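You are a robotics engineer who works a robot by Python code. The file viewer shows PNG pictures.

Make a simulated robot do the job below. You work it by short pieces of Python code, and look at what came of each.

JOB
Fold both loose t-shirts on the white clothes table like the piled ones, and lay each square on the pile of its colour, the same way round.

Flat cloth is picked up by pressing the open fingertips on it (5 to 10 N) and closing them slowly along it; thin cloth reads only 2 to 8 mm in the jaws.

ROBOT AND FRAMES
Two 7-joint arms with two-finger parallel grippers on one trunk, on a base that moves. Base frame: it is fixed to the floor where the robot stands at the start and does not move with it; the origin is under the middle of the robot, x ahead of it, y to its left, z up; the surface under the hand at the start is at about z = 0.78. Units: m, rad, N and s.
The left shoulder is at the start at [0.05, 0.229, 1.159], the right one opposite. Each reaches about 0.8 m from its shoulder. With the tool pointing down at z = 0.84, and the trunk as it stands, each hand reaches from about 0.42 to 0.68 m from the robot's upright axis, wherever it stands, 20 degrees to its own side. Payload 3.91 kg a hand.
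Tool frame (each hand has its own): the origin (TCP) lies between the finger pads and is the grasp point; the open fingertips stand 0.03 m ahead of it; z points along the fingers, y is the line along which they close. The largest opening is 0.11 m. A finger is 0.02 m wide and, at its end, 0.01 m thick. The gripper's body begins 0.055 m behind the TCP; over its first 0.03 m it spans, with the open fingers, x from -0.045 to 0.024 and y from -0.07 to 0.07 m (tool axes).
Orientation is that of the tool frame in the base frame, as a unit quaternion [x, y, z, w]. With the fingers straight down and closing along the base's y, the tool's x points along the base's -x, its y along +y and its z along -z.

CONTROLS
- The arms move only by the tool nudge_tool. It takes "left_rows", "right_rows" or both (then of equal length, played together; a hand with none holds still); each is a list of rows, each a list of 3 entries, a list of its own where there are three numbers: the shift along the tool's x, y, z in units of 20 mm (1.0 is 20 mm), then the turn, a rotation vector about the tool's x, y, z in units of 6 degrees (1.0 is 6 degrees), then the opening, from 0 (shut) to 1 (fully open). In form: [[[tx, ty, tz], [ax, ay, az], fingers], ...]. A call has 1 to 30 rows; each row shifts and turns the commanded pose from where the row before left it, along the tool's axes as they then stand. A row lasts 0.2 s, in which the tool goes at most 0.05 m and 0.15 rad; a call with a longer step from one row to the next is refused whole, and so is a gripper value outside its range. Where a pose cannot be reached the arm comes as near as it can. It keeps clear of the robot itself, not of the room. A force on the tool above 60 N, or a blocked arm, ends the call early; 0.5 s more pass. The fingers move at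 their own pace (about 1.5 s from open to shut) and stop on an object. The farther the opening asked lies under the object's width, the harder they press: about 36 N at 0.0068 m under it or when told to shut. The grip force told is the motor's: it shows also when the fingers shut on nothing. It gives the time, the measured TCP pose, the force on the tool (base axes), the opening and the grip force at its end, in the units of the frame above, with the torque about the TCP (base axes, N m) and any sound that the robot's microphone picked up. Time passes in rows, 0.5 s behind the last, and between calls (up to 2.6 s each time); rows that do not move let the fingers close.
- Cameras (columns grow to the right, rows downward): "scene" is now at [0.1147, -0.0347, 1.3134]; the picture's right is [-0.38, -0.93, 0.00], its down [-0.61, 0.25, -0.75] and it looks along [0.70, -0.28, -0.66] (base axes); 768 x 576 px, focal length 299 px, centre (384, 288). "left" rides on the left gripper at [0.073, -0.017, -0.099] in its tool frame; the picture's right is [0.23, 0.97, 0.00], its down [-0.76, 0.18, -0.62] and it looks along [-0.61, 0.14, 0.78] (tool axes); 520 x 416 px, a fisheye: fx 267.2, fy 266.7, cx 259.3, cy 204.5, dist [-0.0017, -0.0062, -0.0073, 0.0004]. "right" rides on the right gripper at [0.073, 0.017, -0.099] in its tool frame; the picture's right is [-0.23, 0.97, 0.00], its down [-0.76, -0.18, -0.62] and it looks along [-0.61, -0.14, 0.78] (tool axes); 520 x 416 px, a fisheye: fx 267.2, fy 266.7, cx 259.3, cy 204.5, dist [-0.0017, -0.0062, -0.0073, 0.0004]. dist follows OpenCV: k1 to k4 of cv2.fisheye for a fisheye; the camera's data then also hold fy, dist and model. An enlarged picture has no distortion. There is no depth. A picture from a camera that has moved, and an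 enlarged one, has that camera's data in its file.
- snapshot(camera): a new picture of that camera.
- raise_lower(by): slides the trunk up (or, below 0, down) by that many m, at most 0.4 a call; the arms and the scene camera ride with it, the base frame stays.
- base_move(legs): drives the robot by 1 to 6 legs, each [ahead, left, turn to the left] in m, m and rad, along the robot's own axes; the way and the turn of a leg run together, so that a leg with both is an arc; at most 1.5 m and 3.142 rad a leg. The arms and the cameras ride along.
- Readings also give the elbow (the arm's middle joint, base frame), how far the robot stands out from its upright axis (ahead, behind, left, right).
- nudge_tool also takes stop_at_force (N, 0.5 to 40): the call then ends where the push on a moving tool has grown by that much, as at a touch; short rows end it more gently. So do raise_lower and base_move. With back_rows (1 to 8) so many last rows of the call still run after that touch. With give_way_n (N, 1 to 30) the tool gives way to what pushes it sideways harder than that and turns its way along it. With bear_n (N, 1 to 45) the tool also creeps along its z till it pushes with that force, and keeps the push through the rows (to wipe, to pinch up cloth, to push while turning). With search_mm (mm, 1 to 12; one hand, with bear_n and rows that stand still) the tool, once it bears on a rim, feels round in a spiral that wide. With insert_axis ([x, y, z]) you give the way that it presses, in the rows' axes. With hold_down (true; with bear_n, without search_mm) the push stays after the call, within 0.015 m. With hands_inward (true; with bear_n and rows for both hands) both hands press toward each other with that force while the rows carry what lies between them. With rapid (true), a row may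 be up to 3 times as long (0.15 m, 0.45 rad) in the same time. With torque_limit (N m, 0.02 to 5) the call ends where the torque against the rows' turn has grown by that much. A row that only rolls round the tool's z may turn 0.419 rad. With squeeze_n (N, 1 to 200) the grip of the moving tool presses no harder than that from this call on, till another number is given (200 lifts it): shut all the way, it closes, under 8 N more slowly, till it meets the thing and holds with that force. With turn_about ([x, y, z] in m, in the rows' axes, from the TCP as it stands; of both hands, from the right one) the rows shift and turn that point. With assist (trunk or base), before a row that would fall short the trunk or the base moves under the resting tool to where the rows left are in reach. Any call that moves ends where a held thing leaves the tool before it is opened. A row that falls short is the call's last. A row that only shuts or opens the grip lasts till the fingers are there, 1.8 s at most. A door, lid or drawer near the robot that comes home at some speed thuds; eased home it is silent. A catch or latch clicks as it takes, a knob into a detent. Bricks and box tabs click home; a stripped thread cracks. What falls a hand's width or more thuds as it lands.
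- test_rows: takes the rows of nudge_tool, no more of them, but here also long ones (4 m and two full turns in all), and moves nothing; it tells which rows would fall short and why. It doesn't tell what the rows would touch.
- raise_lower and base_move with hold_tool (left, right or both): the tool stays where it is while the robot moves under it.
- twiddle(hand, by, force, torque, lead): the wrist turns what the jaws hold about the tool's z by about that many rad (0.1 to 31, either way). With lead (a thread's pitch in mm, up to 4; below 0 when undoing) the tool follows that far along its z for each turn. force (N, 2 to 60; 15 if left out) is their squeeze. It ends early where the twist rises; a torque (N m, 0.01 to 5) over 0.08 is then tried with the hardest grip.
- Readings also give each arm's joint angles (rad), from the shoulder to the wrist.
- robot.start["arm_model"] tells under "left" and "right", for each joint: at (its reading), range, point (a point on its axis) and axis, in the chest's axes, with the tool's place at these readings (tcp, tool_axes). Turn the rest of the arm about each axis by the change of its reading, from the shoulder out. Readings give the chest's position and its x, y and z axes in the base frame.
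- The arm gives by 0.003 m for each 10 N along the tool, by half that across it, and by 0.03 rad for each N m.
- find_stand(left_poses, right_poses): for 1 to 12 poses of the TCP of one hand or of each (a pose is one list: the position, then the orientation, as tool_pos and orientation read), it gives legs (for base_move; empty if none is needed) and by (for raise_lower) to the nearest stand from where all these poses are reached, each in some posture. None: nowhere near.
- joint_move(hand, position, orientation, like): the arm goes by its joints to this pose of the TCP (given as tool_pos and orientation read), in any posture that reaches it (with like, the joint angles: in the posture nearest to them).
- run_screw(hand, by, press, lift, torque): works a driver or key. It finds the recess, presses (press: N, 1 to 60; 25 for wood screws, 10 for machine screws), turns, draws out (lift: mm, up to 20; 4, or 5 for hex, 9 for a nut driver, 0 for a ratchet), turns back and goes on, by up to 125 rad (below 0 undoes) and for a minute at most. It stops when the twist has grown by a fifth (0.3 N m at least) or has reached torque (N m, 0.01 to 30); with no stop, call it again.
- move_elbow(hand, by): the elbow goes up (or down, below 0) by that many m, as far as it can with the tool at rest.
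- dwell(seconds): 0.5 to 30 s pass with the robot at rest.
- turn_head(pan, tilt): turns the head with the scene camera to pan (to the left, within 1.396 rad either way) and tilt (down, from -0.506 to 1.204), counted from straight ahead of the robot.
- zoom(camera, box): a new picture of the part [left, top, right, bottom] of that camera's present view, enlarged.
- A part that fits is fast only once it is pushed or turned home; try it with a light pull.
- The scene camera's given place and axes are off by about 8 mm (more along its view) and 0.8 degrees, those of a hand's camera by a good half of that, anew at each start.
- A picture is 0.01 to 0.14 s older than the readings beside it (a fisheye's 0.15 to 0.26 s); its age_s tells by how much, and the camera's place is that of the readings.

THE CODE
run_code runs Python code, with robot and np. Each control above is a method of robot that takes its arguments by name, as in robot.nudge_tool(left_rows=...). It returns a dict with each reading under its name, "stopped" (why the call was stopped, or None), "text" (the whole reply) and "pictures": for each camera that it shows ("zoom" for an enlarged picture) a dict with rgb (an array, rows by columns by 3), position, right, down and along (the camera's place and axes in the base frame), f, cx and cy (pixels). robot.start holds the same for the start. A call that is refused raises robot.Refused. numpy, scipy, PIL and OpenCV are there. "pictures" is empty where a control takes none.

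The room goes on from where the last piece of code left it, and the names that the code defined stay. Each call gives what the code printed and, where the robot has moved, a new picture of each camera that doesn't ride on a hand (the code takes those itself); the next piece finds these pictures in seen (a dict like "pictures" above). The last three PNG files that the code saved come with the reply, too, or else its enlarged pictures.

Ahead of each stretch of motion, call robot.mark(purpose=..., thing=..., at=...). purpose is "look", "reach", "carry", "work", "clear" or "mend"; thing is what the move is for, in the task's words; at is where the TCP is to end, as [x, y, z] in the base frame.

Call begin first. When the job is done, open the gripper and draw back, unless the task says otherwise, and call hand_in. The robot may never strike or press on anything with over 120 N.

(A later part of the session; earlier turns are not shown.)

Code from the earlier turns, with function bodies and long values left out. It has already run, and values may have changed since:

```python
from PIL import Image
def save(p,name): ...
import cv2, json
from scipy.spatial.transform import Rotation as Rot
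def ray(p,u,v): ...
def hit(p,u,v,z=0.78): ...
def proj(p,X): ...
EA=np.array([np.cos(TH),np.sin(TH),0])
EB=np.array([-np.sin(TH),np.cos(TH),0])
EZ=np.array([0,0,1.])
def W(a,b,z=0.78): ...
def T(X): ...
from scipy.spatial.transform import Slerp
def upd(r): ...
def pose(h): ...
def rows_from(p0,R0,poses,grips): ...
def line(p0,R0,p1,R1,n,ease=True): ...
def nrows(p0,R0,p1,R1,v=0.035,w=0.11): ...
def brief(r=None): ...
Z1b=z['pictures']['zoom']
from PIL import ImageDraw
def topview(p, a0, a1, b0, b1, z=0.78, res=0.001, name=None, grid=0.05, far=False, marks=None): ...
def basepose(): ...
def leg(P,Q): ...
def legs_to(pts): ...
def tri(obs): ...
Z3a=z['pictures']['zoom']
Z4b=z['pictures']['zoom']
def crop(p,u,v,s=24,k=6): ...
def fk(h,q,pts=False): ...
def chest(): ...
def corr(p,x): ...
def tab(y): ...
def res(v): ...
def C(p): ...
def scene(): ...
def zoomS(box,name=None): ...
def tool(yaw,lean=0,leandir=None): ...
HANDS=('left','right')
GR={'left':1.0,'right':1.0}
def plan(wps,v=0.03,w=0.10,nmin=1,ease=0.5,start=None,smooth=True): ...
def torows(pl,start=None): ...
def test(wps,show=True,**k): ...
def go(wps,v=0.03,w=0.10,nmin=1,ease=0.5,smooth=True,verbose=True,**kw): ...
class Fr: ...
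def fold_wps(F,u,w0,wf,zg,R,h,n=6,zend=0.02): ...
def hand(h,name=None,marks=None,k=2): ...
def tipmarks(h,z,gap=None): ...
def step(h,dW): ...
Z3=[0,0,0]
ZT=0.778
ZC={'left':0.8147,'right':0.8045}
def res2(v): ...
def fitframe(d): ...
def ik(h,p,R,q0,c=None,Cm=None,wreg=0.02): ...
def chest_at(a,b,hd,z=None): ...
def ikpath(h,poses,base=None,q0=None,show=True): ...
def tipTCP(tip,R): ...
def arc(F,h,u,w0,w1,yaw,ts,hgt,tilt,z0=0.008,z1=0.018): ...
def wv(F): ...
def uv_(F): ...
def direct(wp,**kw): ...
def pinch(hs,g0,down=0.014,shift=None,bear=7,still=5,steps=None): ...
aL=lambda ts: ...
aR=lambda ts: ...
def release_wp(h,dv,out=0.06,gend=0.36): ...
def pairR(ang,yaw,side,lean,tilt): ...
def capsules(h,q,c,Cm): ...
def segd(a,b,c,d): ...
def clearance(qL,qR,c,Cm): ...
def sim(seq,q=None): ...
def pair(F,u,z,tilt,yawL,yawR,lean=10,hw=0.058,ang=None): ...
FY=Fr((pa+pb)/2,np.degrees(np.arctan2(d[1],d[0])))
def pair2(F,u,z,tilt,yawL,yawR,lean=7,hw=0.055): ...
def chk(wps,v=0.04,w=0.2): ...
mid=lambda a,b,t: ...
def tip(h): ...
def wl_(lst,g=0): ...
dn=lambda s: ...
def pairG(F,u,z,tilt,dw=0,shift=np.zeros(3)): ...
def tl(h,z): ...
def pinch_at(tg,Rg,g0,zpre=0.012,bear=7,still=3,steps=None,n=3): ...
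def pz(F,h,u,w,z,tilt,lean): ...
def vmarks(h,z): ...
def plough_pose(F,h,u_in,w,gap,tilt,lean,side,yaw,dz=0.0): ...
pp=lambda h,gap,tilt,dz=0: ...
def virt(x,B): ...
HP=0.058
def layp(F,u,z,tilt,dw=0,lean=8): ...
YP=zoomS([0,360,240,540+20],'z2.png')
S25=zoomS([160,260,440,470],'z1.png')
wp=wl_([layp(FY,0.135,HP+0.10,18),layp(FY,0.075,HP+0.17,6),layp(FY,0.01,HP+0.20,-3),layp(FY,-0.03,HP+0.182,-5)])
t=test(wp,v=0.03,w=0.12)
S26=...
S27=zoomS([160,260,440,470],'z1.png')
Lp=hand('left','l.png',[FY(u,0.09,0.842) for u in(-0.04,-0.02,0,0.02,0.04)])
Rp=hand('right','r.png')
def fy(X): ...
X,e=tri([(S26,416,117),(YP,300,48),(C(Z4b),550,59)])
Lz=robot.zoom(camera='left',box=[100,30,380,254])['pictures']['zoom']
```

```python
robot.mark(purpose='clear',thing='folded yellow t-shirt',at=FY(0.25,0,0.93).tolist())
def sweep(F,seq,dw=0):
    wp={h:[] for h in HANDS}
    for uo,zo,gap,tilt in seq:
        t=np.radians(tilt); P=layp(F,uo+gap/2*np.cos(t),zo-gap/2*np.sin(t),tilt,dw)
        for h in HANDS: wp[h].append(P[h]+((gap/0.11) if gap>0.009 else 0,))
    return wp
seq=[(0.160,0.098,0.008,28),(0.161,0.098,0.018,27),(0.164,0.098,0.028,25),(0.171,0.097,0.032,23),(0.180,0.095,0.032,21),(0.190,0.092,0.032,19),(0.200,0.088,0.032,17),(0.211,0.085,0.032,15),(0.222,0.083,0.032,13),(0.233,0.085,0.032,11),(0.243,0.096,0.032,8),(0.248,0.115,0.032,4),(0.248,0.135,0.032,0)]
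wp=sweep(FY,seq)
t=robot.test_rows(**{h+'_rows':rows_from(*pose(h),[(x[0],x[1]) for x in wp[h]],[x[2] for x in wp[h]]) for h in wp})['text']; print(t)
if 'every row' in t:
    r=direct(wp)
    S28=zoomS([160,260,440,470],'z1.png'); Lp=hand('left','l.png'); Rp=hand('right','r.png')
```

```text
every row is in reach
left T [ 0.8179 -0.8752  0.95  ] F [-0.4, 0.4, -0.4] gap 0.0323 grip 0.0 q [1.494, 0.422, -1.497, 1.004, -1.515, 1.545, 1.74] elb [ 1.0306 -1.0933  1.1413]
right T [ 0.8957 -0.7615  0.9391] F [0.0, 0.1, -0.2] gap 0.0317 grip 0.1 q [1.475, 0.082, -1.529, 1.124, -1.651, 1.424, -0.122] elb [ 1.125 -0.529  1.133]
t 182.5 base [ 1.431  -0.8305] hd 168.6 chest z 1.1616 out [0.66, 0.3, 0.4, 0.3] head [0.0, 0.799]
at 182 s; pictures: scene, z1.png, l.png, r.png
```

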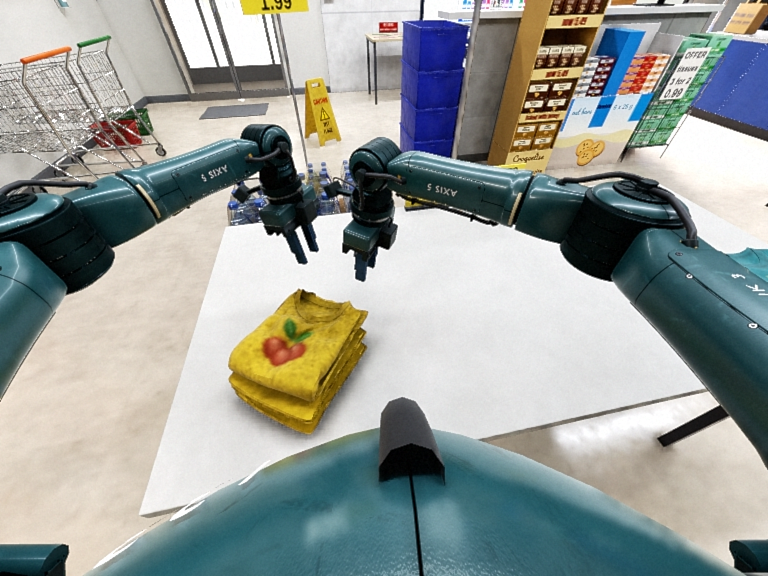

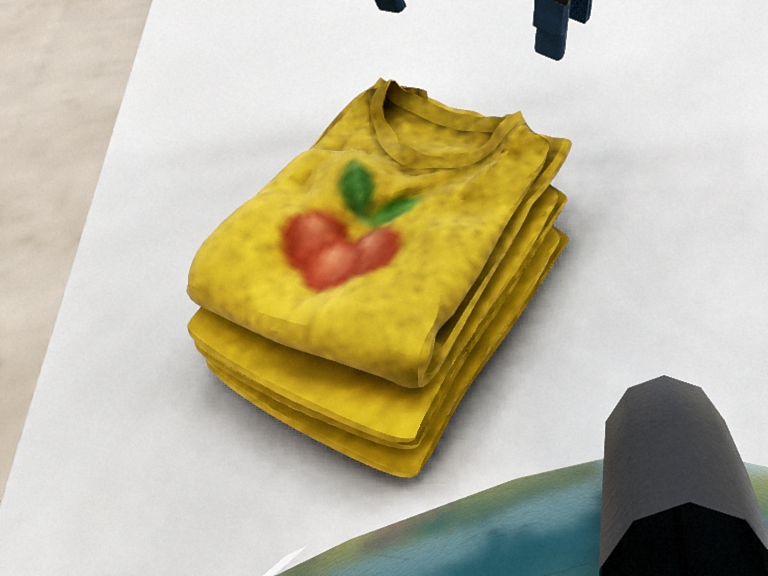

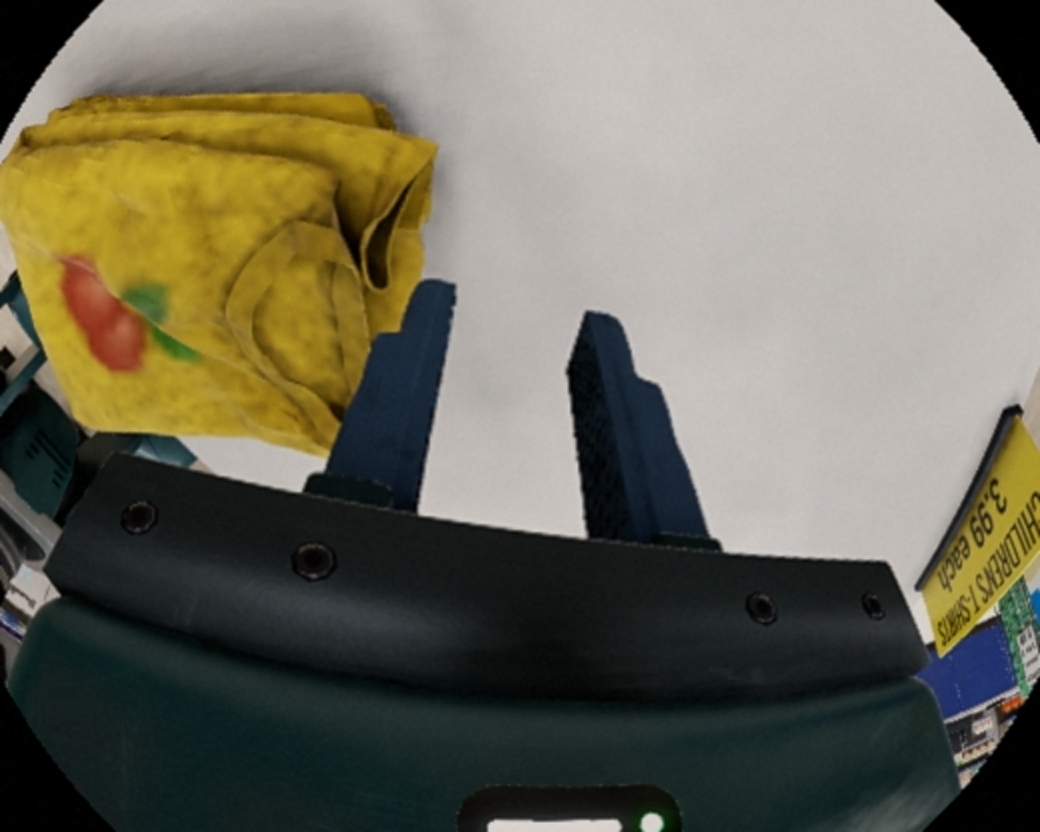

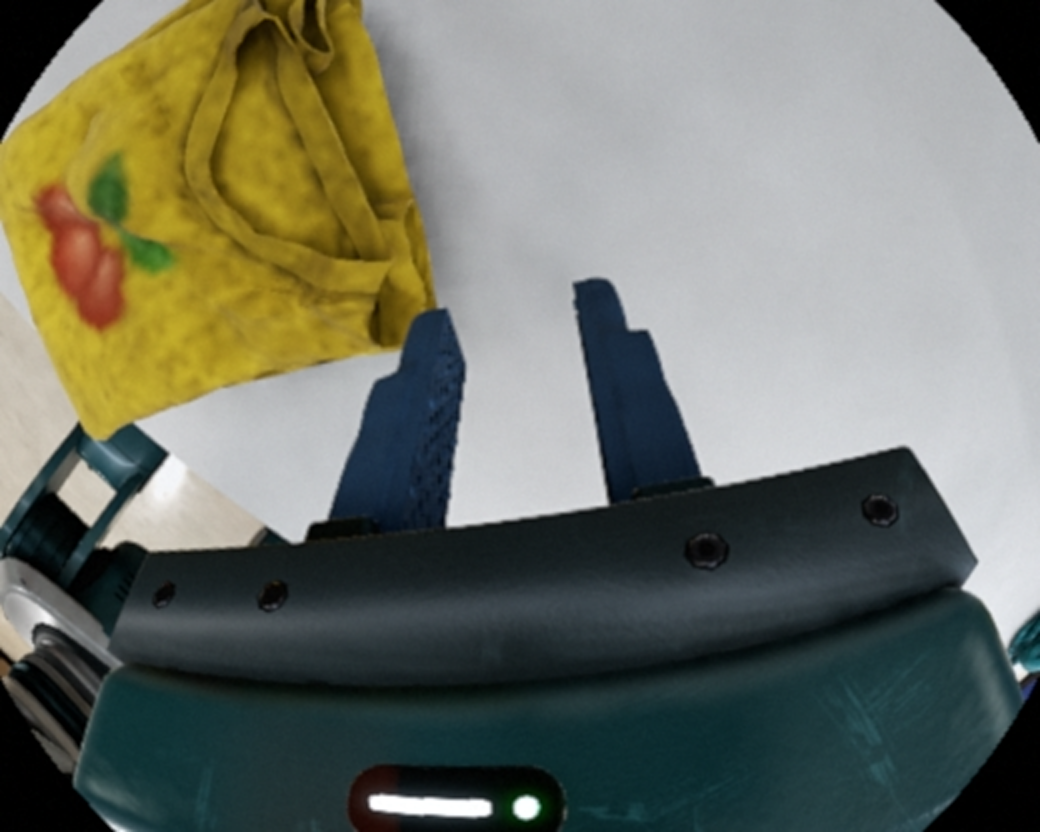

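```python
for n,o in dict(neckR=[(S28,521,112),(Rp,196,131)],neckL=[(S28,381,79),(Rp,133,9),(Lp,173,122)],hemR=[(S28,571,141),(Rp,217,157)],collarV=[(S28,408,171),(Rp,95,93),(Lp,114,155)],leafL=[(S28,356,187),(Lp,76,151),(Rp,55,95)],foldR=[(S28,425,360),(Rp,50,218)],shR=[(S28,550,140),(Rp,186,172)]).items():
    X,e=tri(o); print(n,fy(X),e)
print('hemL',fy(hit(Lp,218,72,ZC['left']-0.03+0.068)),'shL',fy(hit(Lp,167,88,ZC['left']-0.03+0.09)))
topview(S28,0.80,1.16,-1.08,-0.72,z=ZT+0.09,res=0.0005,name='t1.png',far=True,grid=0.02,marks=[T(FY(u,w,0)) for u in(0,0.1,0.19) for w in(-0.09,0,0.09)])
Z=zoomS([215,280,385,440],'z2.png')
Z=zoomS([585,160,705,250],'z3.png')
```

```text
neckR [ 0.2214 -0.0456  0.0909] [array([-2.5,  0.3]), array([1.9, 1.7])]
neckL [0.2041 0.0573 0.1006] [array([3.6, 1.1]), array([-2.8, -2.2]), array([ 0.3, -0.2])]
hemR [ 0.2255 -0.0791  0.0669] [array([-7.1,  1.7]), array([5. , 4.3])]
collarV [0.1463 0.0071 0.086 ] [array([-5.6, -1.5]), array([0.8, 4.7]), array([ 2.5, -1. ])]
leafL [0.1153 0.0212 0.1011] [array([-1.8, -3.7]), array([ 1.5, -3.9]), array([-0.5,  5.6])]
foldR [ 0.0294 -0.0825  0.0941] [array([-6. , -0.5]), array([2.4, 1.7])]
shR [ 0.2043 -0.0757  0.0909] [array([-5.1,  0.9]), array([3.7, 3.1])]
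hemL [0.2273 0.0896 0.0747] shL [0.1972 0.0809 0.0967]
at 182 s; pictures: t1.png, z2.png, z3.png
```

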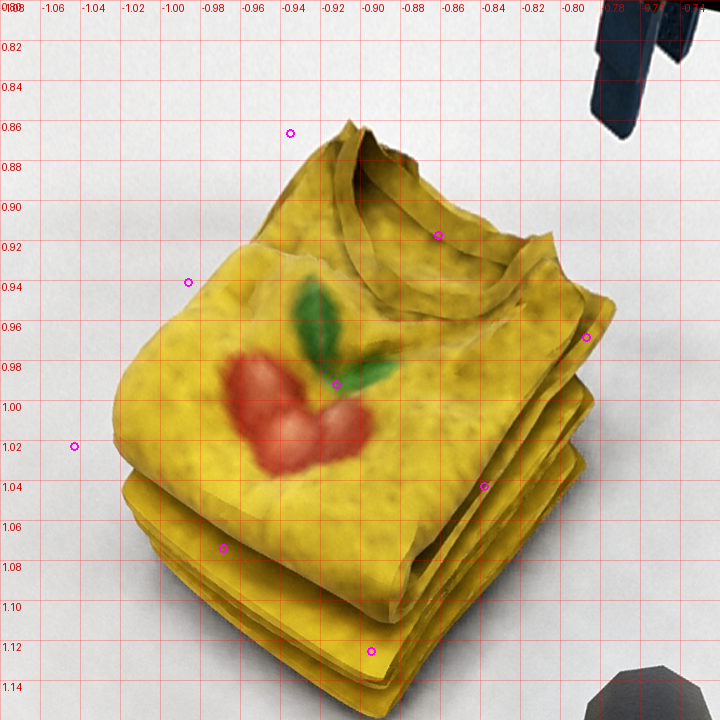

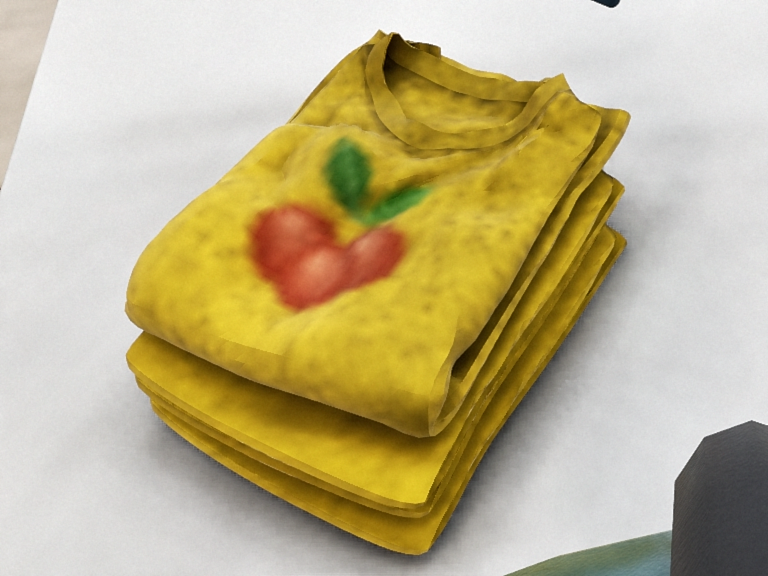

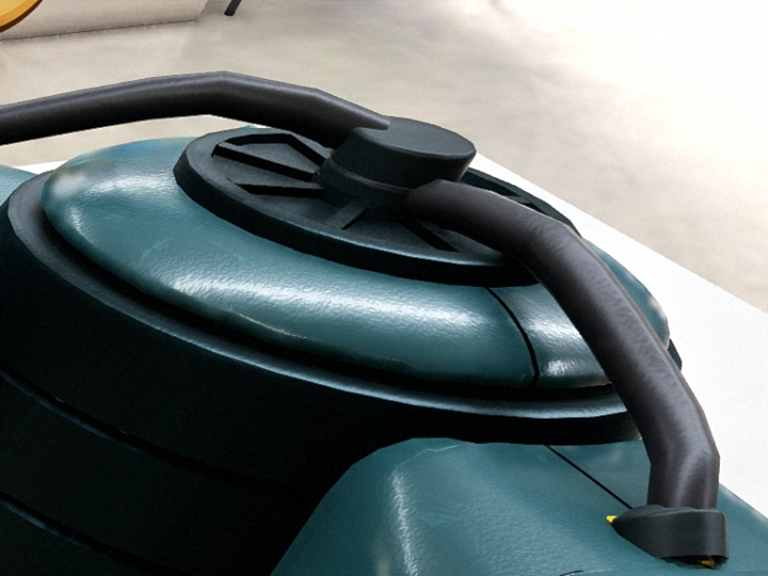

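```python
X,e=tri([(C(Z1b),175,297),(C(Z3a),401,430)]); print('corner',T(X),e); HC=X
X,e=tri([(C(Z1b),348,335),(C(Z3a),600,420)]); print('other end of top panel',T(X),e)
X,e=tri([(C(Z1b),435,183),(C(Z3a),575,259)]); print('small opening',T(X),e)
def rp(f,l,z,B=None):
    P=basepose() if B is None else np.array([B[0],B[1],np.radians(B[2])]); c,s=np.cos(P[2]),np.sin(P[2]); return W(P[0]+f*c-l*s,P[1]+f*s+l*c,z)
def hd(): return np.degrees(basepose()[2])
H=hd()
wp={'left':[(rp(0.53,0.20,1.02),tool(H+165),0.4),(rp(0.45,0.32,1.06),tool(H+85),0.5),(rp(0.36,0.38,1.07),tool(H+10),0.55)],
    'right':[(rp(0.50,-0.12,1.01),tool(H-80),0.4),(rp(0.43,-0.29,1.05),tool(H-45),0.5),(rp(0.36,-0.38,1.07),tool(H-10),0.55)]}
chk(wp); t=test(wp)
if 'every row' in t:
    robot.mark(purpose='clear',thing='yellow pile',at=wp['left'][-1][0].tolist())
    r=go(wp,v=0.035,w=0.12)
```

```text
corner [0.5939 0.2311 0.8261] [array([-0.2,  1.2]), array([-0.2, -1.2])]
other end of top panel [0.5712 0.1609 0.8281] [array([ 0.5, -2.3]), array([0.3, 2.3])]
small opening [0.6278 0.1314 0.8524] [array([ 0.4, -2.3]), array([0.1, 2.3])]
clearance [0.03 0.03 0.03 0.04 0.06 0.08 0.12 0.15 0.2  0.26 0.32 0.34 0.34 0.34 0.34 0.34 0.34 0.34 0.34 0.34 0.34] ikerr 0.0 {'left': [1.67, 1.42, -1.35, 2.02, -1.41, 1.86, -2.34], 'right': [1.69, 1.42, -1.36, 2.02, -1.41, 1.85, -2.34]}
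17 rows: every row is in reach
Traceback (most recent call last):
  File "code57", line 14, in <module>
    r=go(wp,v=0.035,w=0.12)
  File "code15", line 35, in go
    r=upd(robot.nudge_tool(**{k:x[i:i+sz] for k,x in rows.items()},**kw))
          ~~~~~~~~~~~~~~~~^^^^^^^^^^^^^^^^^^^^^^^^^^^^^^^^^^^^^^^^^^^^^^
Refused: row 17 steps farther than a row can; nothing moved
at 182 s; pictures: scene
```

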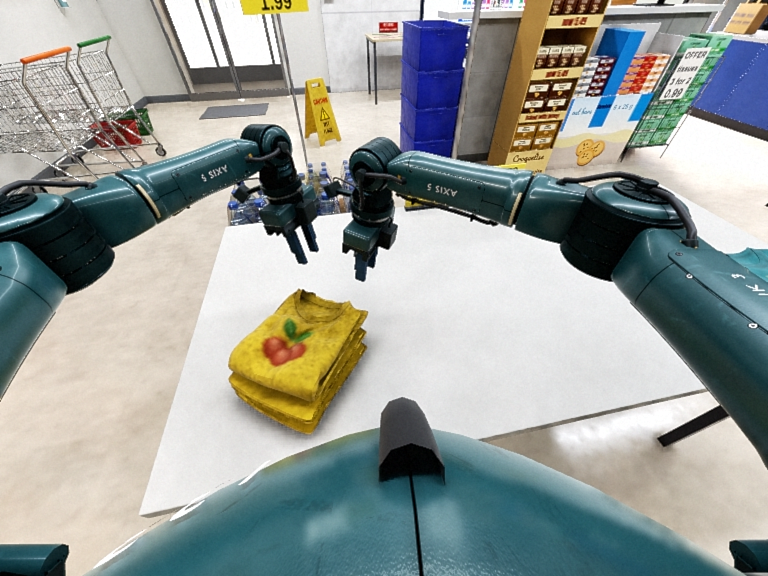

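```python
r=go(wp,v=0.035,w=0.112)
robot.mark(purpose='reach',thing='crumpled teal t-shirt: hem corner',at=HC.tolist())
lg=legs_to([(1.62,-0.35,180),(1.66,0.38,185),(1.42,0.86,205),(0.70,0.76,262)]); print(lg)
r=upd(robot.base_move(legs=lg)); brief(r)
S30=scene()
u,v=proj(S30,W(0.66,0.17,0.81))[0]; Z30=zoomS([u-80,v-60,u+80,v+60],'z1.png')
```

```text
left T [ 1.0027 -1.1315  1.0701] F [0.0, 0.2, -0.1] gap 0.0602 grip 0.0 q [1.632, 1.415, -1.302, 2.018, -1.415, 1.862, -2.339] elb [ 1.2122 -1.3288  1.171 ]
right T [ 1.1522 -0.3858  1.0709] F [-0.1, 0.2, 0.0] gap 0.0586 grip 0.0 q [1.634, 1.415, -1.302, 2.021, -1.417, 1.859, -2.344] elb [ 1.4211 -0.2843  1.171 ]
t 190.9 base [ 1.431  -0.8305] hd 168.6 chest z 1.1618 out [0.41, 0.3, 0.6, 0.6] head [0.0, 0.799]
err {'left': ([-0.0002, 0.0001, 0.0001], np.float64(0.3)), 'right': ([-0.0013, 0.0009, 0.0009], np.float64(0.4))}
[[-0.14040546789757072, -0.4977272416126426, 0.19954548618294998], [-0.07182687084139308, -0.7277913396110745, 0.08726646259971638], [0.10813722914134817, -0.5284397500535842, 0.34906585039886595], [0.530255625157619, -0.5413438204189945, 0.9948376736367681]]
left T [1.0162 0.3631 1.0703] F [0.1, -0.2, 0.3] gap 0.0602 grip 0.0 q [1.632, 1.415, -1.302, 2.018, -1.415, 1.862, -2.335] elb [1.2059 0.5786 1.1709]
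right T [0.2663 0.4878 1.0713] F [-0.2, 0.1, 0.0] gap 0.0586 grip 0.0 q [1.634, 1.414, -1.302, 2.019, -1.417, 1.861, -2.342] elb [0.1562 0.7536 1.171 ]
t 212.0 base [0.7026 0.7816] hd -99.6 chest z 1.1618 out [0.41, 0.3, 0.6, 0.6] head [0.0, 0.799]
at 212 s; pictures: scene, z1.png
```

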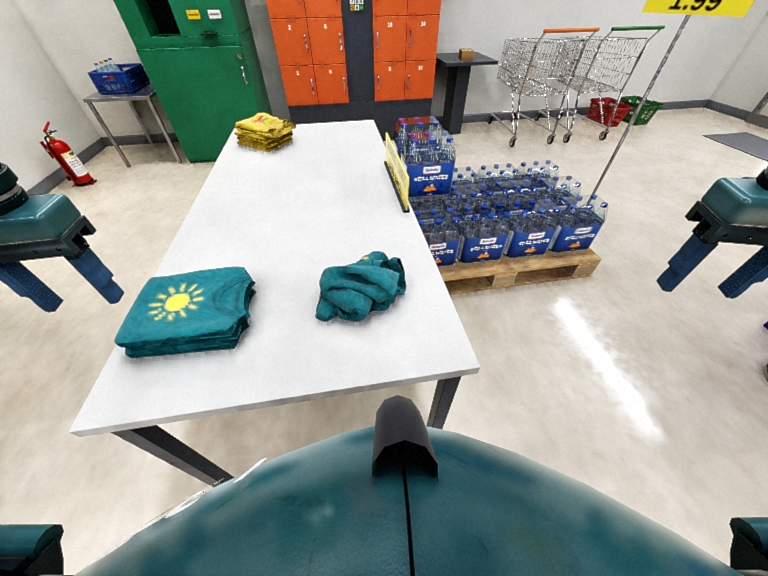

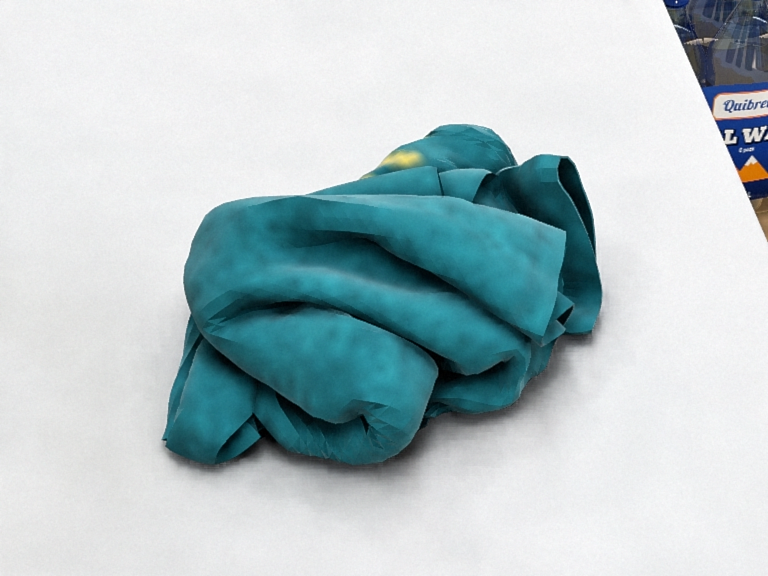

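```python
X,e=tri([(C(Z1b),175,297),(C(Z3a),401,430),(Z30,541,337)]); print('corner',T(X),e); HC=X
X,e=tri([(C(Z1b),348,335),(C(Z3a),600,420),(Z30,566,231)]); print('other end',T(X),e); HE=X
X,e=tri([(C(Z3a),402,212),(Z30,372,238)]); print('seam up',T(X),e); HS=X
u,v=proj(S30,W(0.61,0.2,0.82))[0]; Z31=zoomS([u-48,v-36,u+48,v+36],'z1.png')
Image.fromarray(cv2.resize(Z3a['rgb'][330:560,330:740],None,fx=2.4,fy=2.4,interpolation=cv2.INTER_CUBIC)).save('z2.png')
im=cv2.resize(Z1b['rgb'][230:480,140:500],None,fx=2.6,fy=2.6,interpolation=cv2.INTER_CUBIC)
Image.fromarray((255*(im/255.)**0.65).astype(np.uint8)).save('z3.png')
```

```text
corner [0.5935 0.2308 0.8267] [array([0.1, 0.7]), array([ 1.9, -1.9]), array([0.1, 1.7])]
other end [0.5695 0.1618 0.8289] [array([-2.9, -0.4]), array([3.3, 4.3]), array([-3.8, -1.3])]
seam up [0.6655 0.186  0.8622] [array([-1. ,  0.6]), array([ 0.1, -0.9])]
at 212 s; pictures: z1.png, z2.png, z3.png
```

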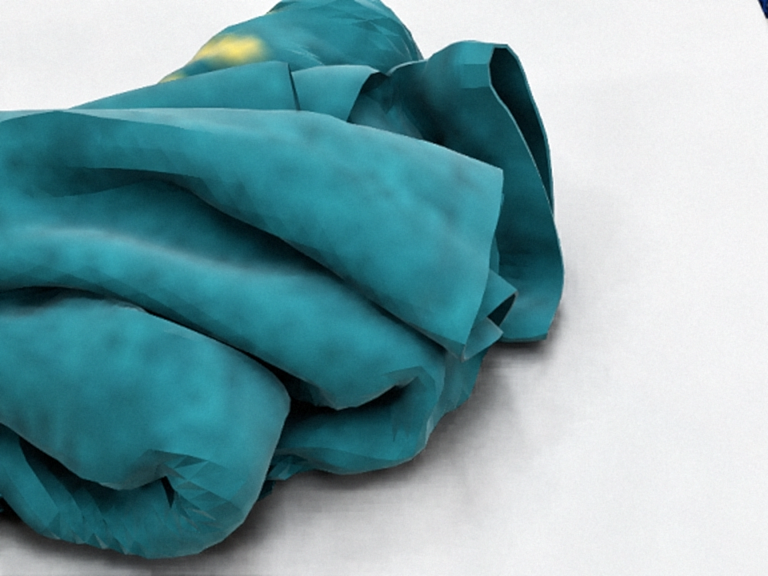

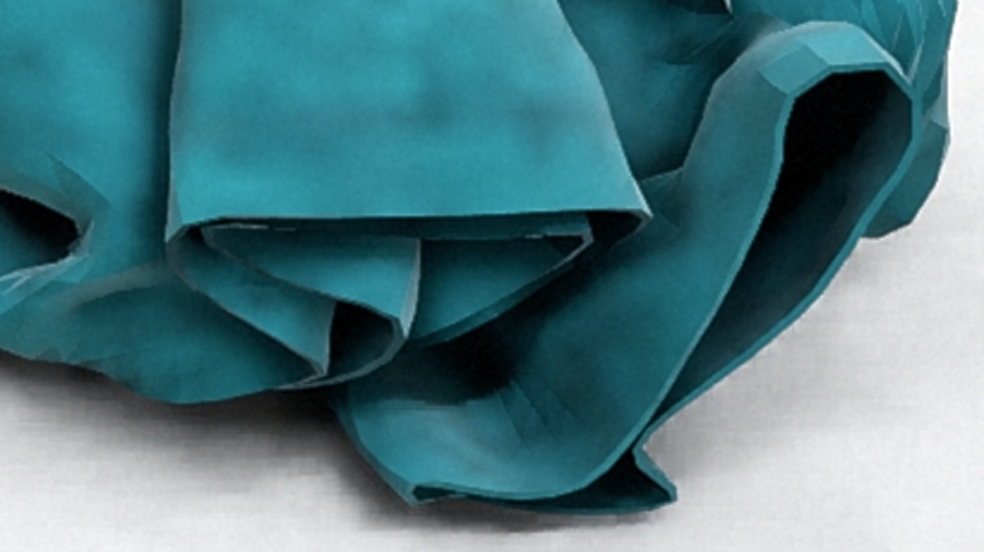

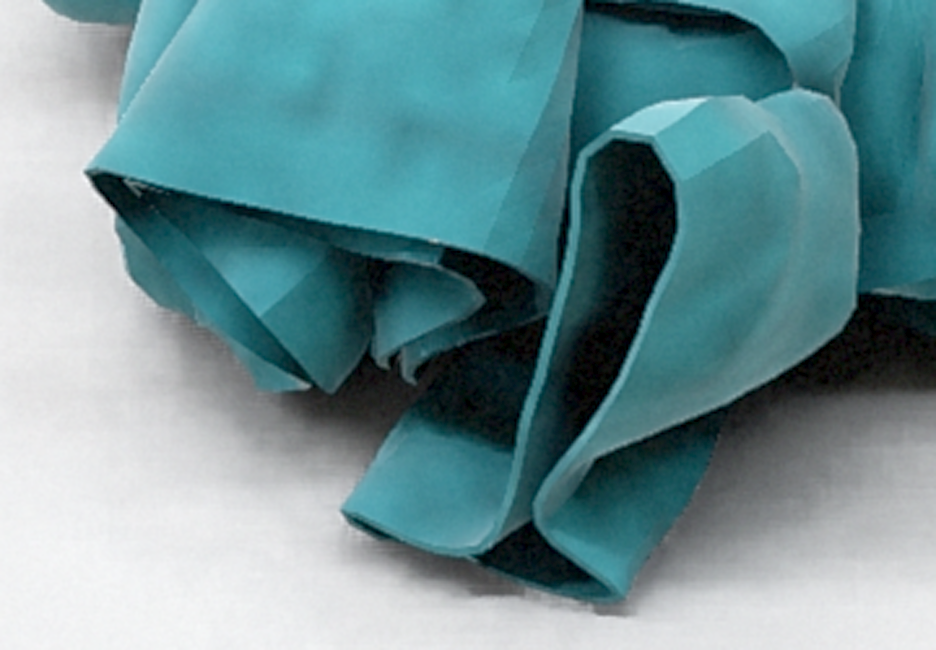

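```python
def Dir(az,el=0): a,e=np.radians(az),np.radians(el); return (EA*np.cos(a)+EB*np.sin(a))*np.cos(e)+EZ*np.sin(e)
def toolR(z,x):
    z=z/np.linalg.norm(z); x=x-z*(x@z); x/=np.linalg.norm(x); return Rot.from_matrix(np.array([x,np.cross(z,x),z]).T)
zg=Dir(248,-35); R1=toolR(zg,Dir(248-90,-8))
ed=(HS-HC)/np.linalg.norm(HS-HC)
tip1=HC+ed*0.011+zg*0.017+EZ*0.006     # left arm reads about 6 mm high
pre=tipTCP(tip1-zg*0.06,R1)
p0,R0_=pose('left')
wp={'left':[(0.5*(p0+pre)+EZ*0.04-zg*0.03,Slerp([0,1],Rot.concatenate([R0_,R1]))(0.6),0.35),(pre,R1,0.3)]}
chk(wp); t=test({'left':wp['left']+[(tipTCP(tip1,R1),R1,0.3)]})
if 'every row' in t:
    r=go(wp,v=0.032,w=0.11)
    Lp=hand('left','l.png',[HC+EZ*0.006,HE+EZ*0.006,HS+EZ*0.006,tip1]); Z32=zoomS([330,220,490,340],'z1.png')
```

```text
clearance [0.34 0.34 0.34 0.34 0.34 0.34 0.34 0.34 0.32 0.31 0.3  0.3 ] ikerr 0.0 {'left': [1.61, 0.24, -2.21, 1.86, -2.83, 1.14, 0.35], 'right': [1.63, 1.41, -1.3, 2.02, -1.42, 1.86, -2.34]}
9 rows: every row is in reach
left T [0.6256 0.2816 0.8781] F [0.7, 1.9, -0.8] gap 0.0349 grip 0.0 q [1.545, 0.284, -2.131, 1.864, -2.861, 1.168, 0.271] elb [0.9378 0.384  1.1432]
right T [0.2658 0.4875 1.0709] F [-0.1, -0.1, 0.0] gap 0.0586 grip 0.0 q [1.635, 1.414, -1.302, 2.019, -1.417, 1.862, -2.342] elb [0.1552 0.7532 1.1711]
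t 216.2 base [0.7025 0.7815] hd -99.6 chest z 1.1613 out [0.54, 0.3, 0.37, 0.6] head [0.0, 0.799]
err {'left': ([0.001, 0.0008, -0.0007], np.float64(0.1))}
at 216 s; pictures: scene, l.png, z1.png
```

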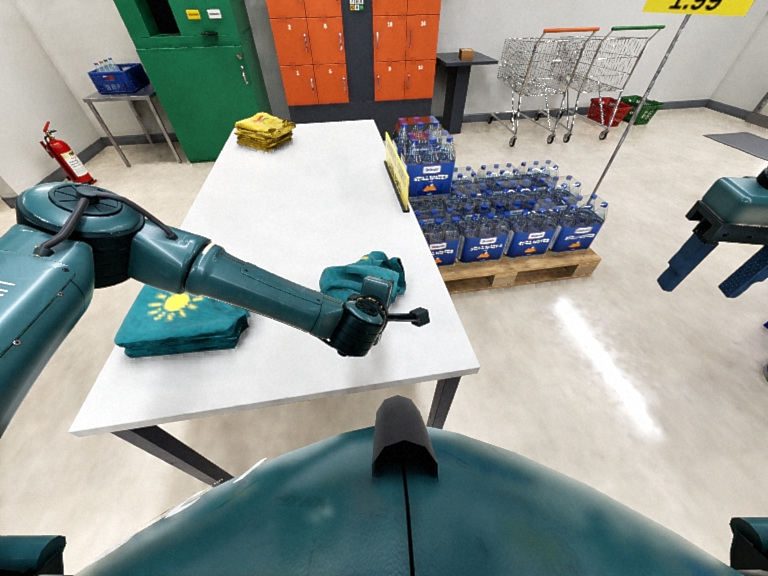

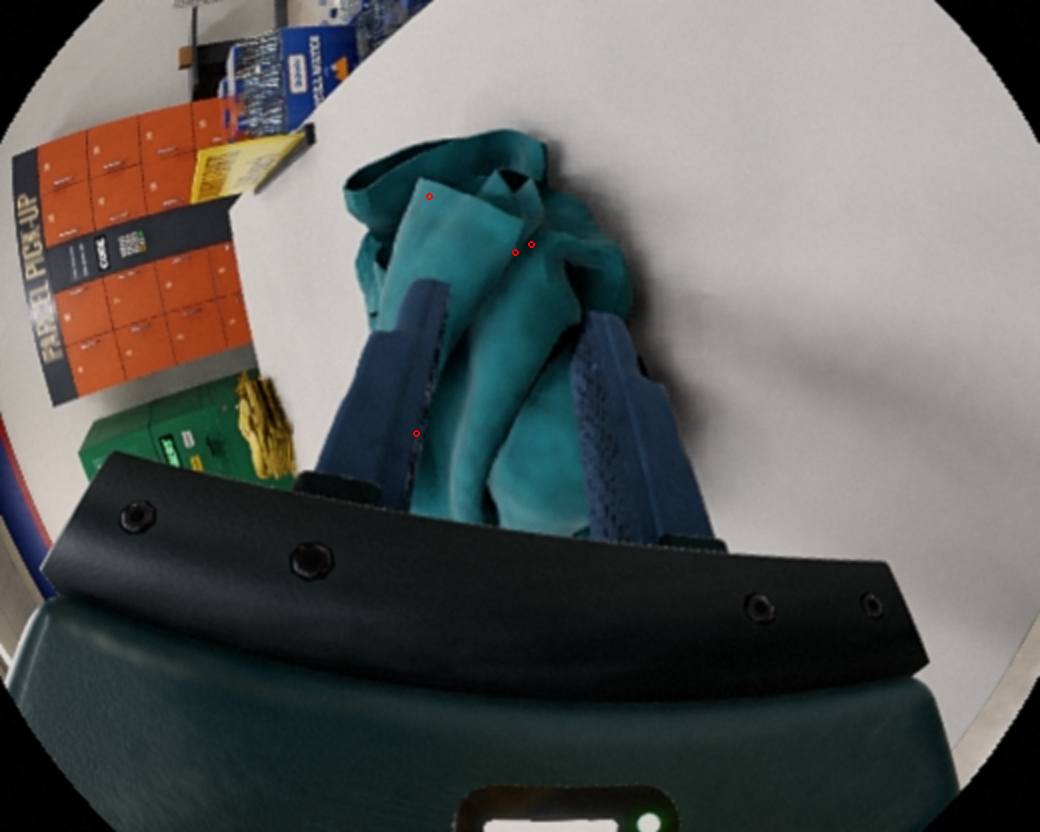

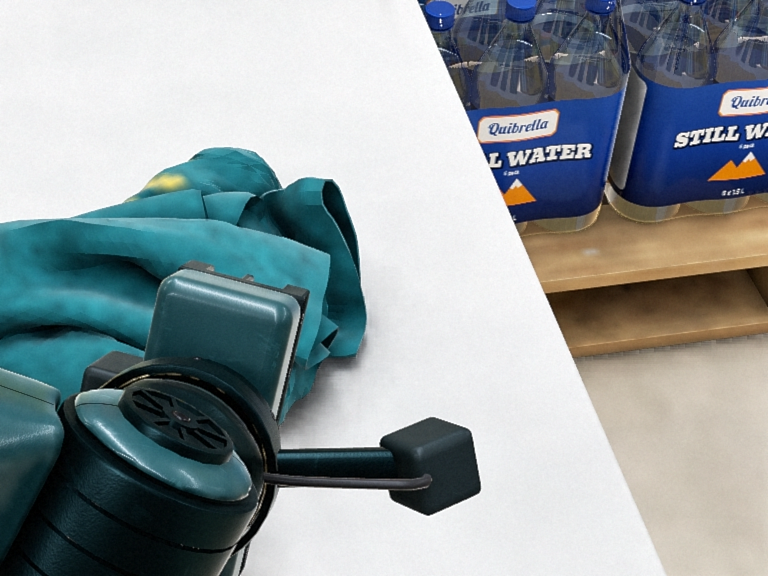

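```python
CAMT={'left':np.array([[0.23,0.97,0],[-0.76,0.18,-0.62]]),'right':np.array([[-0.23,0.97,0],[-0.76,-0.18,-0.62]])}
OFF={'left':(-3.8,-2.9),'right':(-1.5,-3.7)}
def HC_(p,h):
    R=pose(h)[1]; rt,dn=R.apply(CAMT[h]); du,dv=np.array(OFF[h])/267
    rot=Rot.from_rotvec((-du*dn+dv*rt)*0.6); q=dict(p)
    for k in('right','down','along'): q[k]=rot.apply(p[k])
    q['position']=np.array(p['position'])-(du*rt+dv*dn)*0.145*0.4
    return q
def hand(h,name=None,marks=None,k=2,gam=1.0):
    p=HC_(robot.snapshot(camera=h)['pictures'][h],h)
    if name:
        im=cv2.resize(p['rgb'],None,fx=k,fy=k,interpolation=cv2.INTER_CUBIC)
        I=Image.fromarray((255*(im/255.)**gam).astype(np.uint8)); d=ImageDraw.Draw(I)
        for X in (marks if marks is not None else []):
            x,y=proj(p,X)[0]*k; d.ellipse([x-3,y-3,x+3,y+3],outline=(255,0,0),width=2)
        I.save(name)
    return p
def zoomH(h,box,name=None,gam=1.0):
    p=robot.zoom(camera=h,box=[int(x) for x in box])['pictures']['zoom']
    if name: Image.fromarray((255*(p['rgb']/255.)**gam).astype(np.uint8)).save(name)
    return HC_(p,h)
Lp=hand('left'); p,R=pose('left'); print(proj(Lp,[p+R.apply([0.01,y,0.03]) for y in(-0.018,0.018)])*2)
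X,e=tri([(Lp,260.5,110),(Z30,541,337)]); print(T(X),e,R.inv().apply(X-tip1))
tip1b=tip1+R1.apply([0.005,-0.001,0.002])
wp={'left':[(tipTCP(tip1b,R1),R1,0.27)]}
r=go(wp,v=0.014,verbose=False); Lp=hand('left','l.png',gam=0.8)
r=upd(robot.nudge_tool(left_rows=[[Z3,Z3,0.0]]*2)); GR['left']=0; brief(r)
Lp=hand('left','l2.png',gam=0.8)
```

```text
[[453.0725 285.4187]
 [582.2556 312.2374]]
[0.5901 0.2282 0.8285] [array([3.8, 4.1]), array([ 6.3, -5.8])] [ 0.0128  0.0044 -0.0106]
left T [0.6002 0.2358 0.8438] F [0.4, 1.5, -0.8] gap 0.0035 grip 36.1 q [1.459, 0.195, -2.122, 1.583, -2.862, 1.011, 0.229] elb [0.9102 0.3866 1.1169]
right T [0.2659 0.4876 1.0709] F [-0.2, 0.1, -0.1] gap 0.0586 grip 0.0 q [1.635, 1.414, -1.302, 2.019, -1.417, 1.862, -2.342] elb [0.1551 0.7533 1.1711]
t 219.3 base [0.7025 0.7815] hd -99.6 chest z 1.1613 out [0.58, 0.3, 0.34, 0.6] head [0.0, 0.799]
at 219 s; pictures: scene, l.png, l2.png
```

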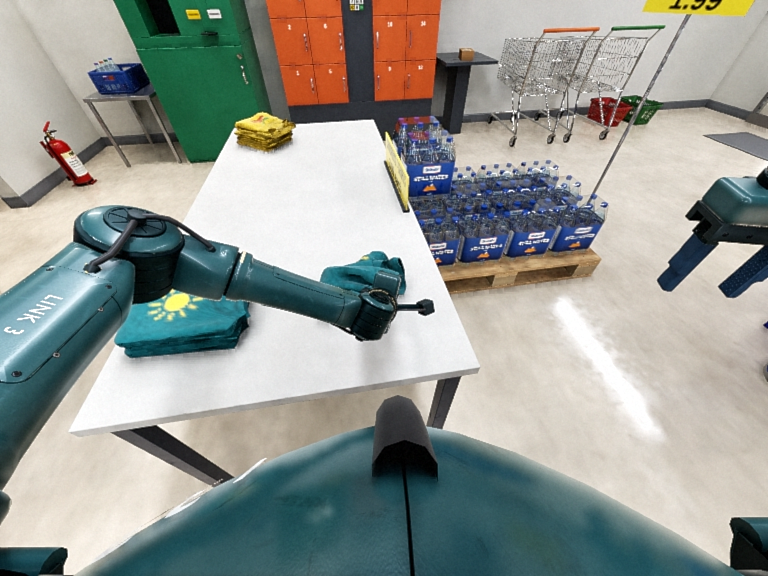

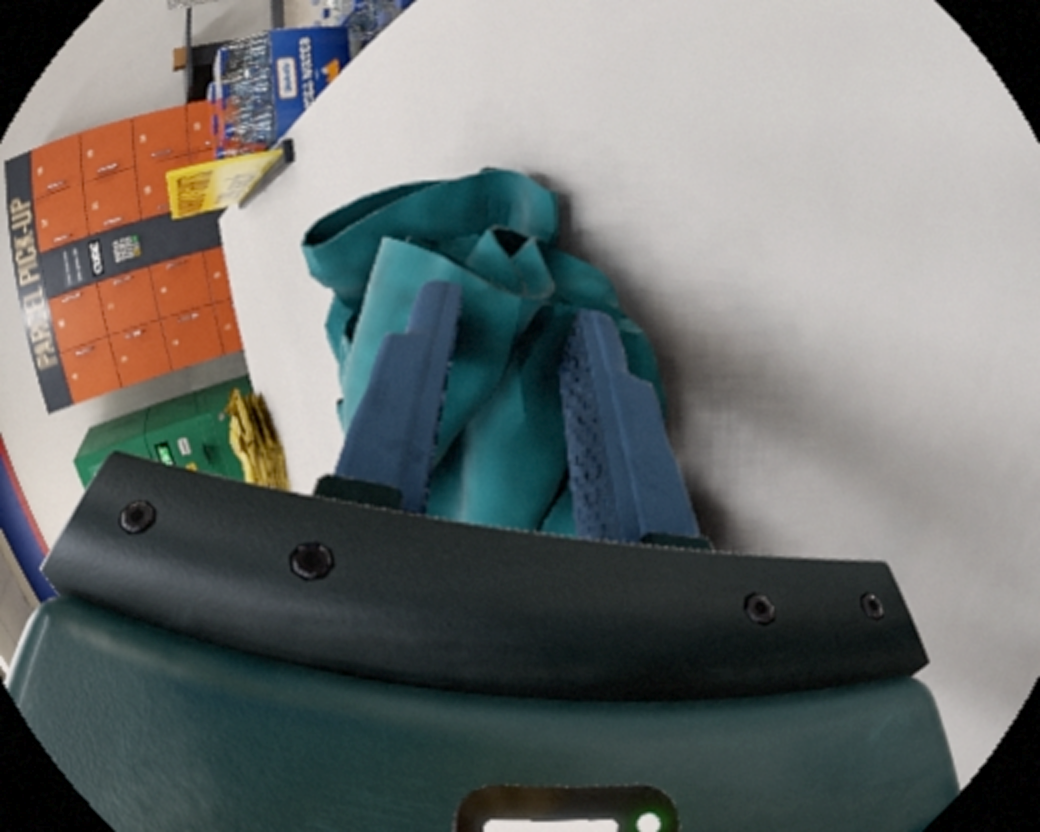

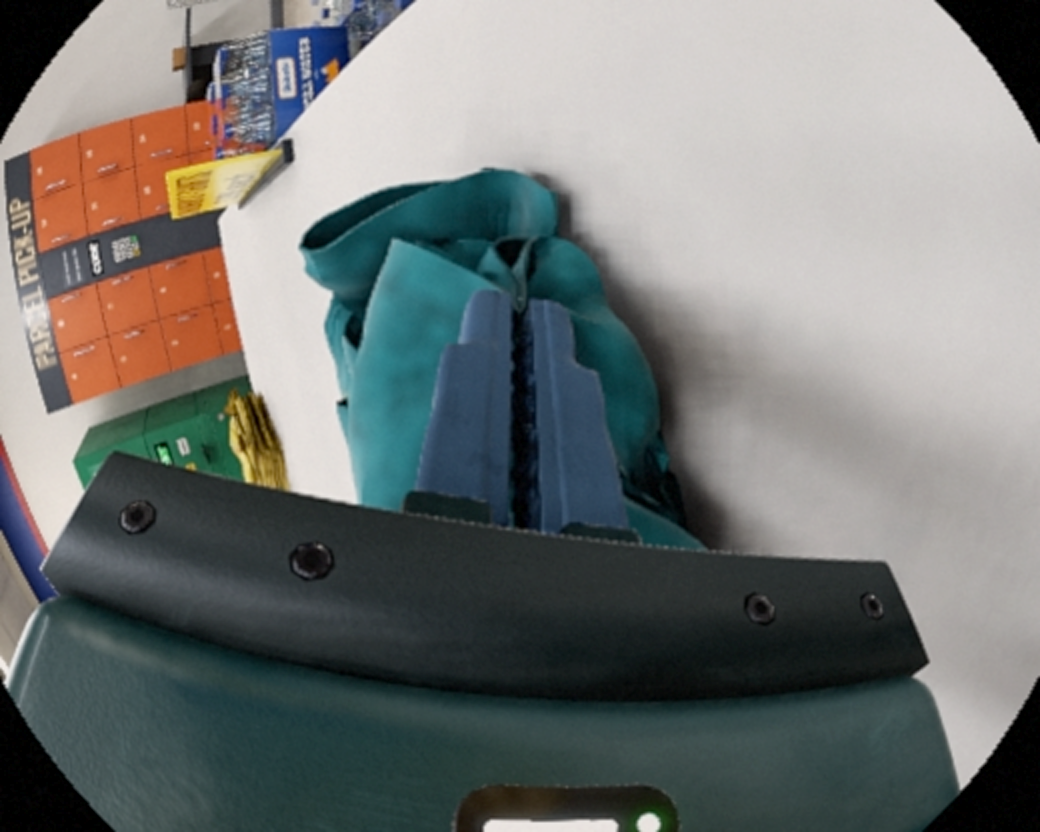

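```python
robot.mark(purpose='work',thing='teal t-shirt: lift it so that it hangs out',at=W(0.69,0.25,1.38).tolist())
Ra=toolR(Dir(243,-30),Dir(153,-15)); Rb=toolR(Dir(235,-18),Dir(145,-25)); Rc=toolR(Dir(228,-5),Dir(138,-30))
wp={'left':[(tipTCP(W(0.61,0.215,0.90),Ra),Ra,0),(tipTCP(W(0.66,0.21,1.10),Rb),Rb,0),(tipTCP(W(0.69,0.23,1.39),Rc),Rc,0)]}
chk(wp); t=test(wp)
if 'every row' in t:
    r=go(wp,v=0.024,w=0.1)
    r=upd(robot.turn_head(pan=0,tilt=0.55))
    S33=scene(); u,v=proj(S33,W(0.69,0.23,1.08))[0]; Z33=zoomS([u-220,v-190,u+220,v+170],'z1.png'); Lp=hand('left','l.png',gam=0.8); Rp=hand('right','r.png',gam=0.8)
```

```text
clearance [0.31 0.3  0.3  0.3  0.3  0.32 0.33 0.34 0.34 0.34 0.34 0.34 0.34 0.34 0.34] ikerr 0.0029 {'left': [1.97, 0.8, -1.21, 1.85, -2.01, 0.88, -1.3], 'right': [1.64, 1.41, -1.3, 2.02, -1.42, 1.86, -2.34]}
10 rows: left hand would fall short: row 2, 3, 4 (row 2: joint 3, 5 at its end (1 is at the shoulder); short by 0.012 m and 0.035 rad; another posture of the arm reaches the last pose; with assist the robot looks for a place from which the rows are in reach)
at 219 s; pictures: scene
```

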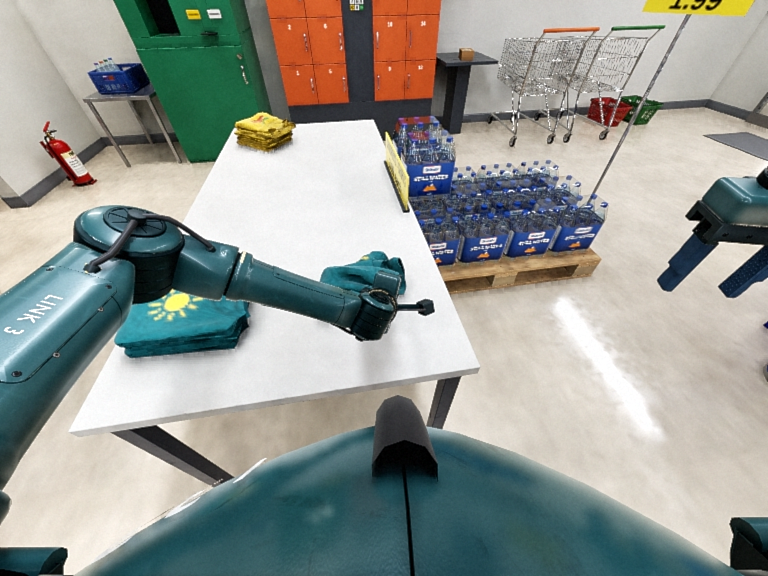

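```python
Ra=toolR(Dir(243,-44),Dir(153,-10)); Rb=toolR(Dir(235,-38),Dir(145,-15)); Rc=toolR(Dir(222,-12),Dir(132,-25))
wp={'left':[(tipTCP(W(0.61,0.215,0.90),Ra),Ra,0),(tipTCP(W(0.66,0.21,1.10),Rb),Rb,0),(tipTCP(W(0.69,0.23,1.39),Rc),Rc,0)]}
chk(wp); t=test(wp)
if 'every row' in t:
    r=go(wp,v=0.024,w=0.1)
    r=upd(robot.turn_head(pan=0,tilt=0.55))
    S33=scene(); u,v=proj(S33,W(0.69,0.23,1.08))[0]; Z33=zoomS([u-220,v-190,u+220,v+170],'z1.png'); Lp=hand('left','l.png',gam=0.8); Rp=hand('right','r.png',gam=0.8)
```

```text
clearance [0.3  0.29 0.29 0.28 0.29 0.3  0.31 0.33 0.34 0.34 0.34 0.34 0.34 0.34 0.34] ikerr 0.0 {'left': [2.43, 0.8, -1.78, 1.73, -1.45, 0.6, -1.48], 'right': [1.64, 1.41, -1.3, 2.02, -1.42, 1.86, -2.34]}
10 rows: every row is in reach
left T [0.711  0.2492 1.397 ] F [-0.1, 2.3, -2.5] gap 0.0032 grip 36.6 q [2.482, 0.789, -1.855, 1.723, -1.393, 0.559, -1.508] elb [1.0975 0.515  1.3408]
right T [0.2658 0.4874 1.0708] F [-0.1, 0.0, -0.2] gap 0.0586 grip 0.1 q [1.635, 1.414, -1.302, 2.019, -1.417, 1.862, -2.342] elb [0.1551 0.7533 1.1711]
t 224.6 base [0.7025 0.7815] hd -99.6 chest z 1.1613 out [0.55, 0.3, 0.51, 0.6] head [0.0, 0.799]
err {'left': ([-0.0008, -0.0005, 0.0008], np.float64(0.2))}
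at 227 s; pictures: scene, z1.png, l.png, r.png
```

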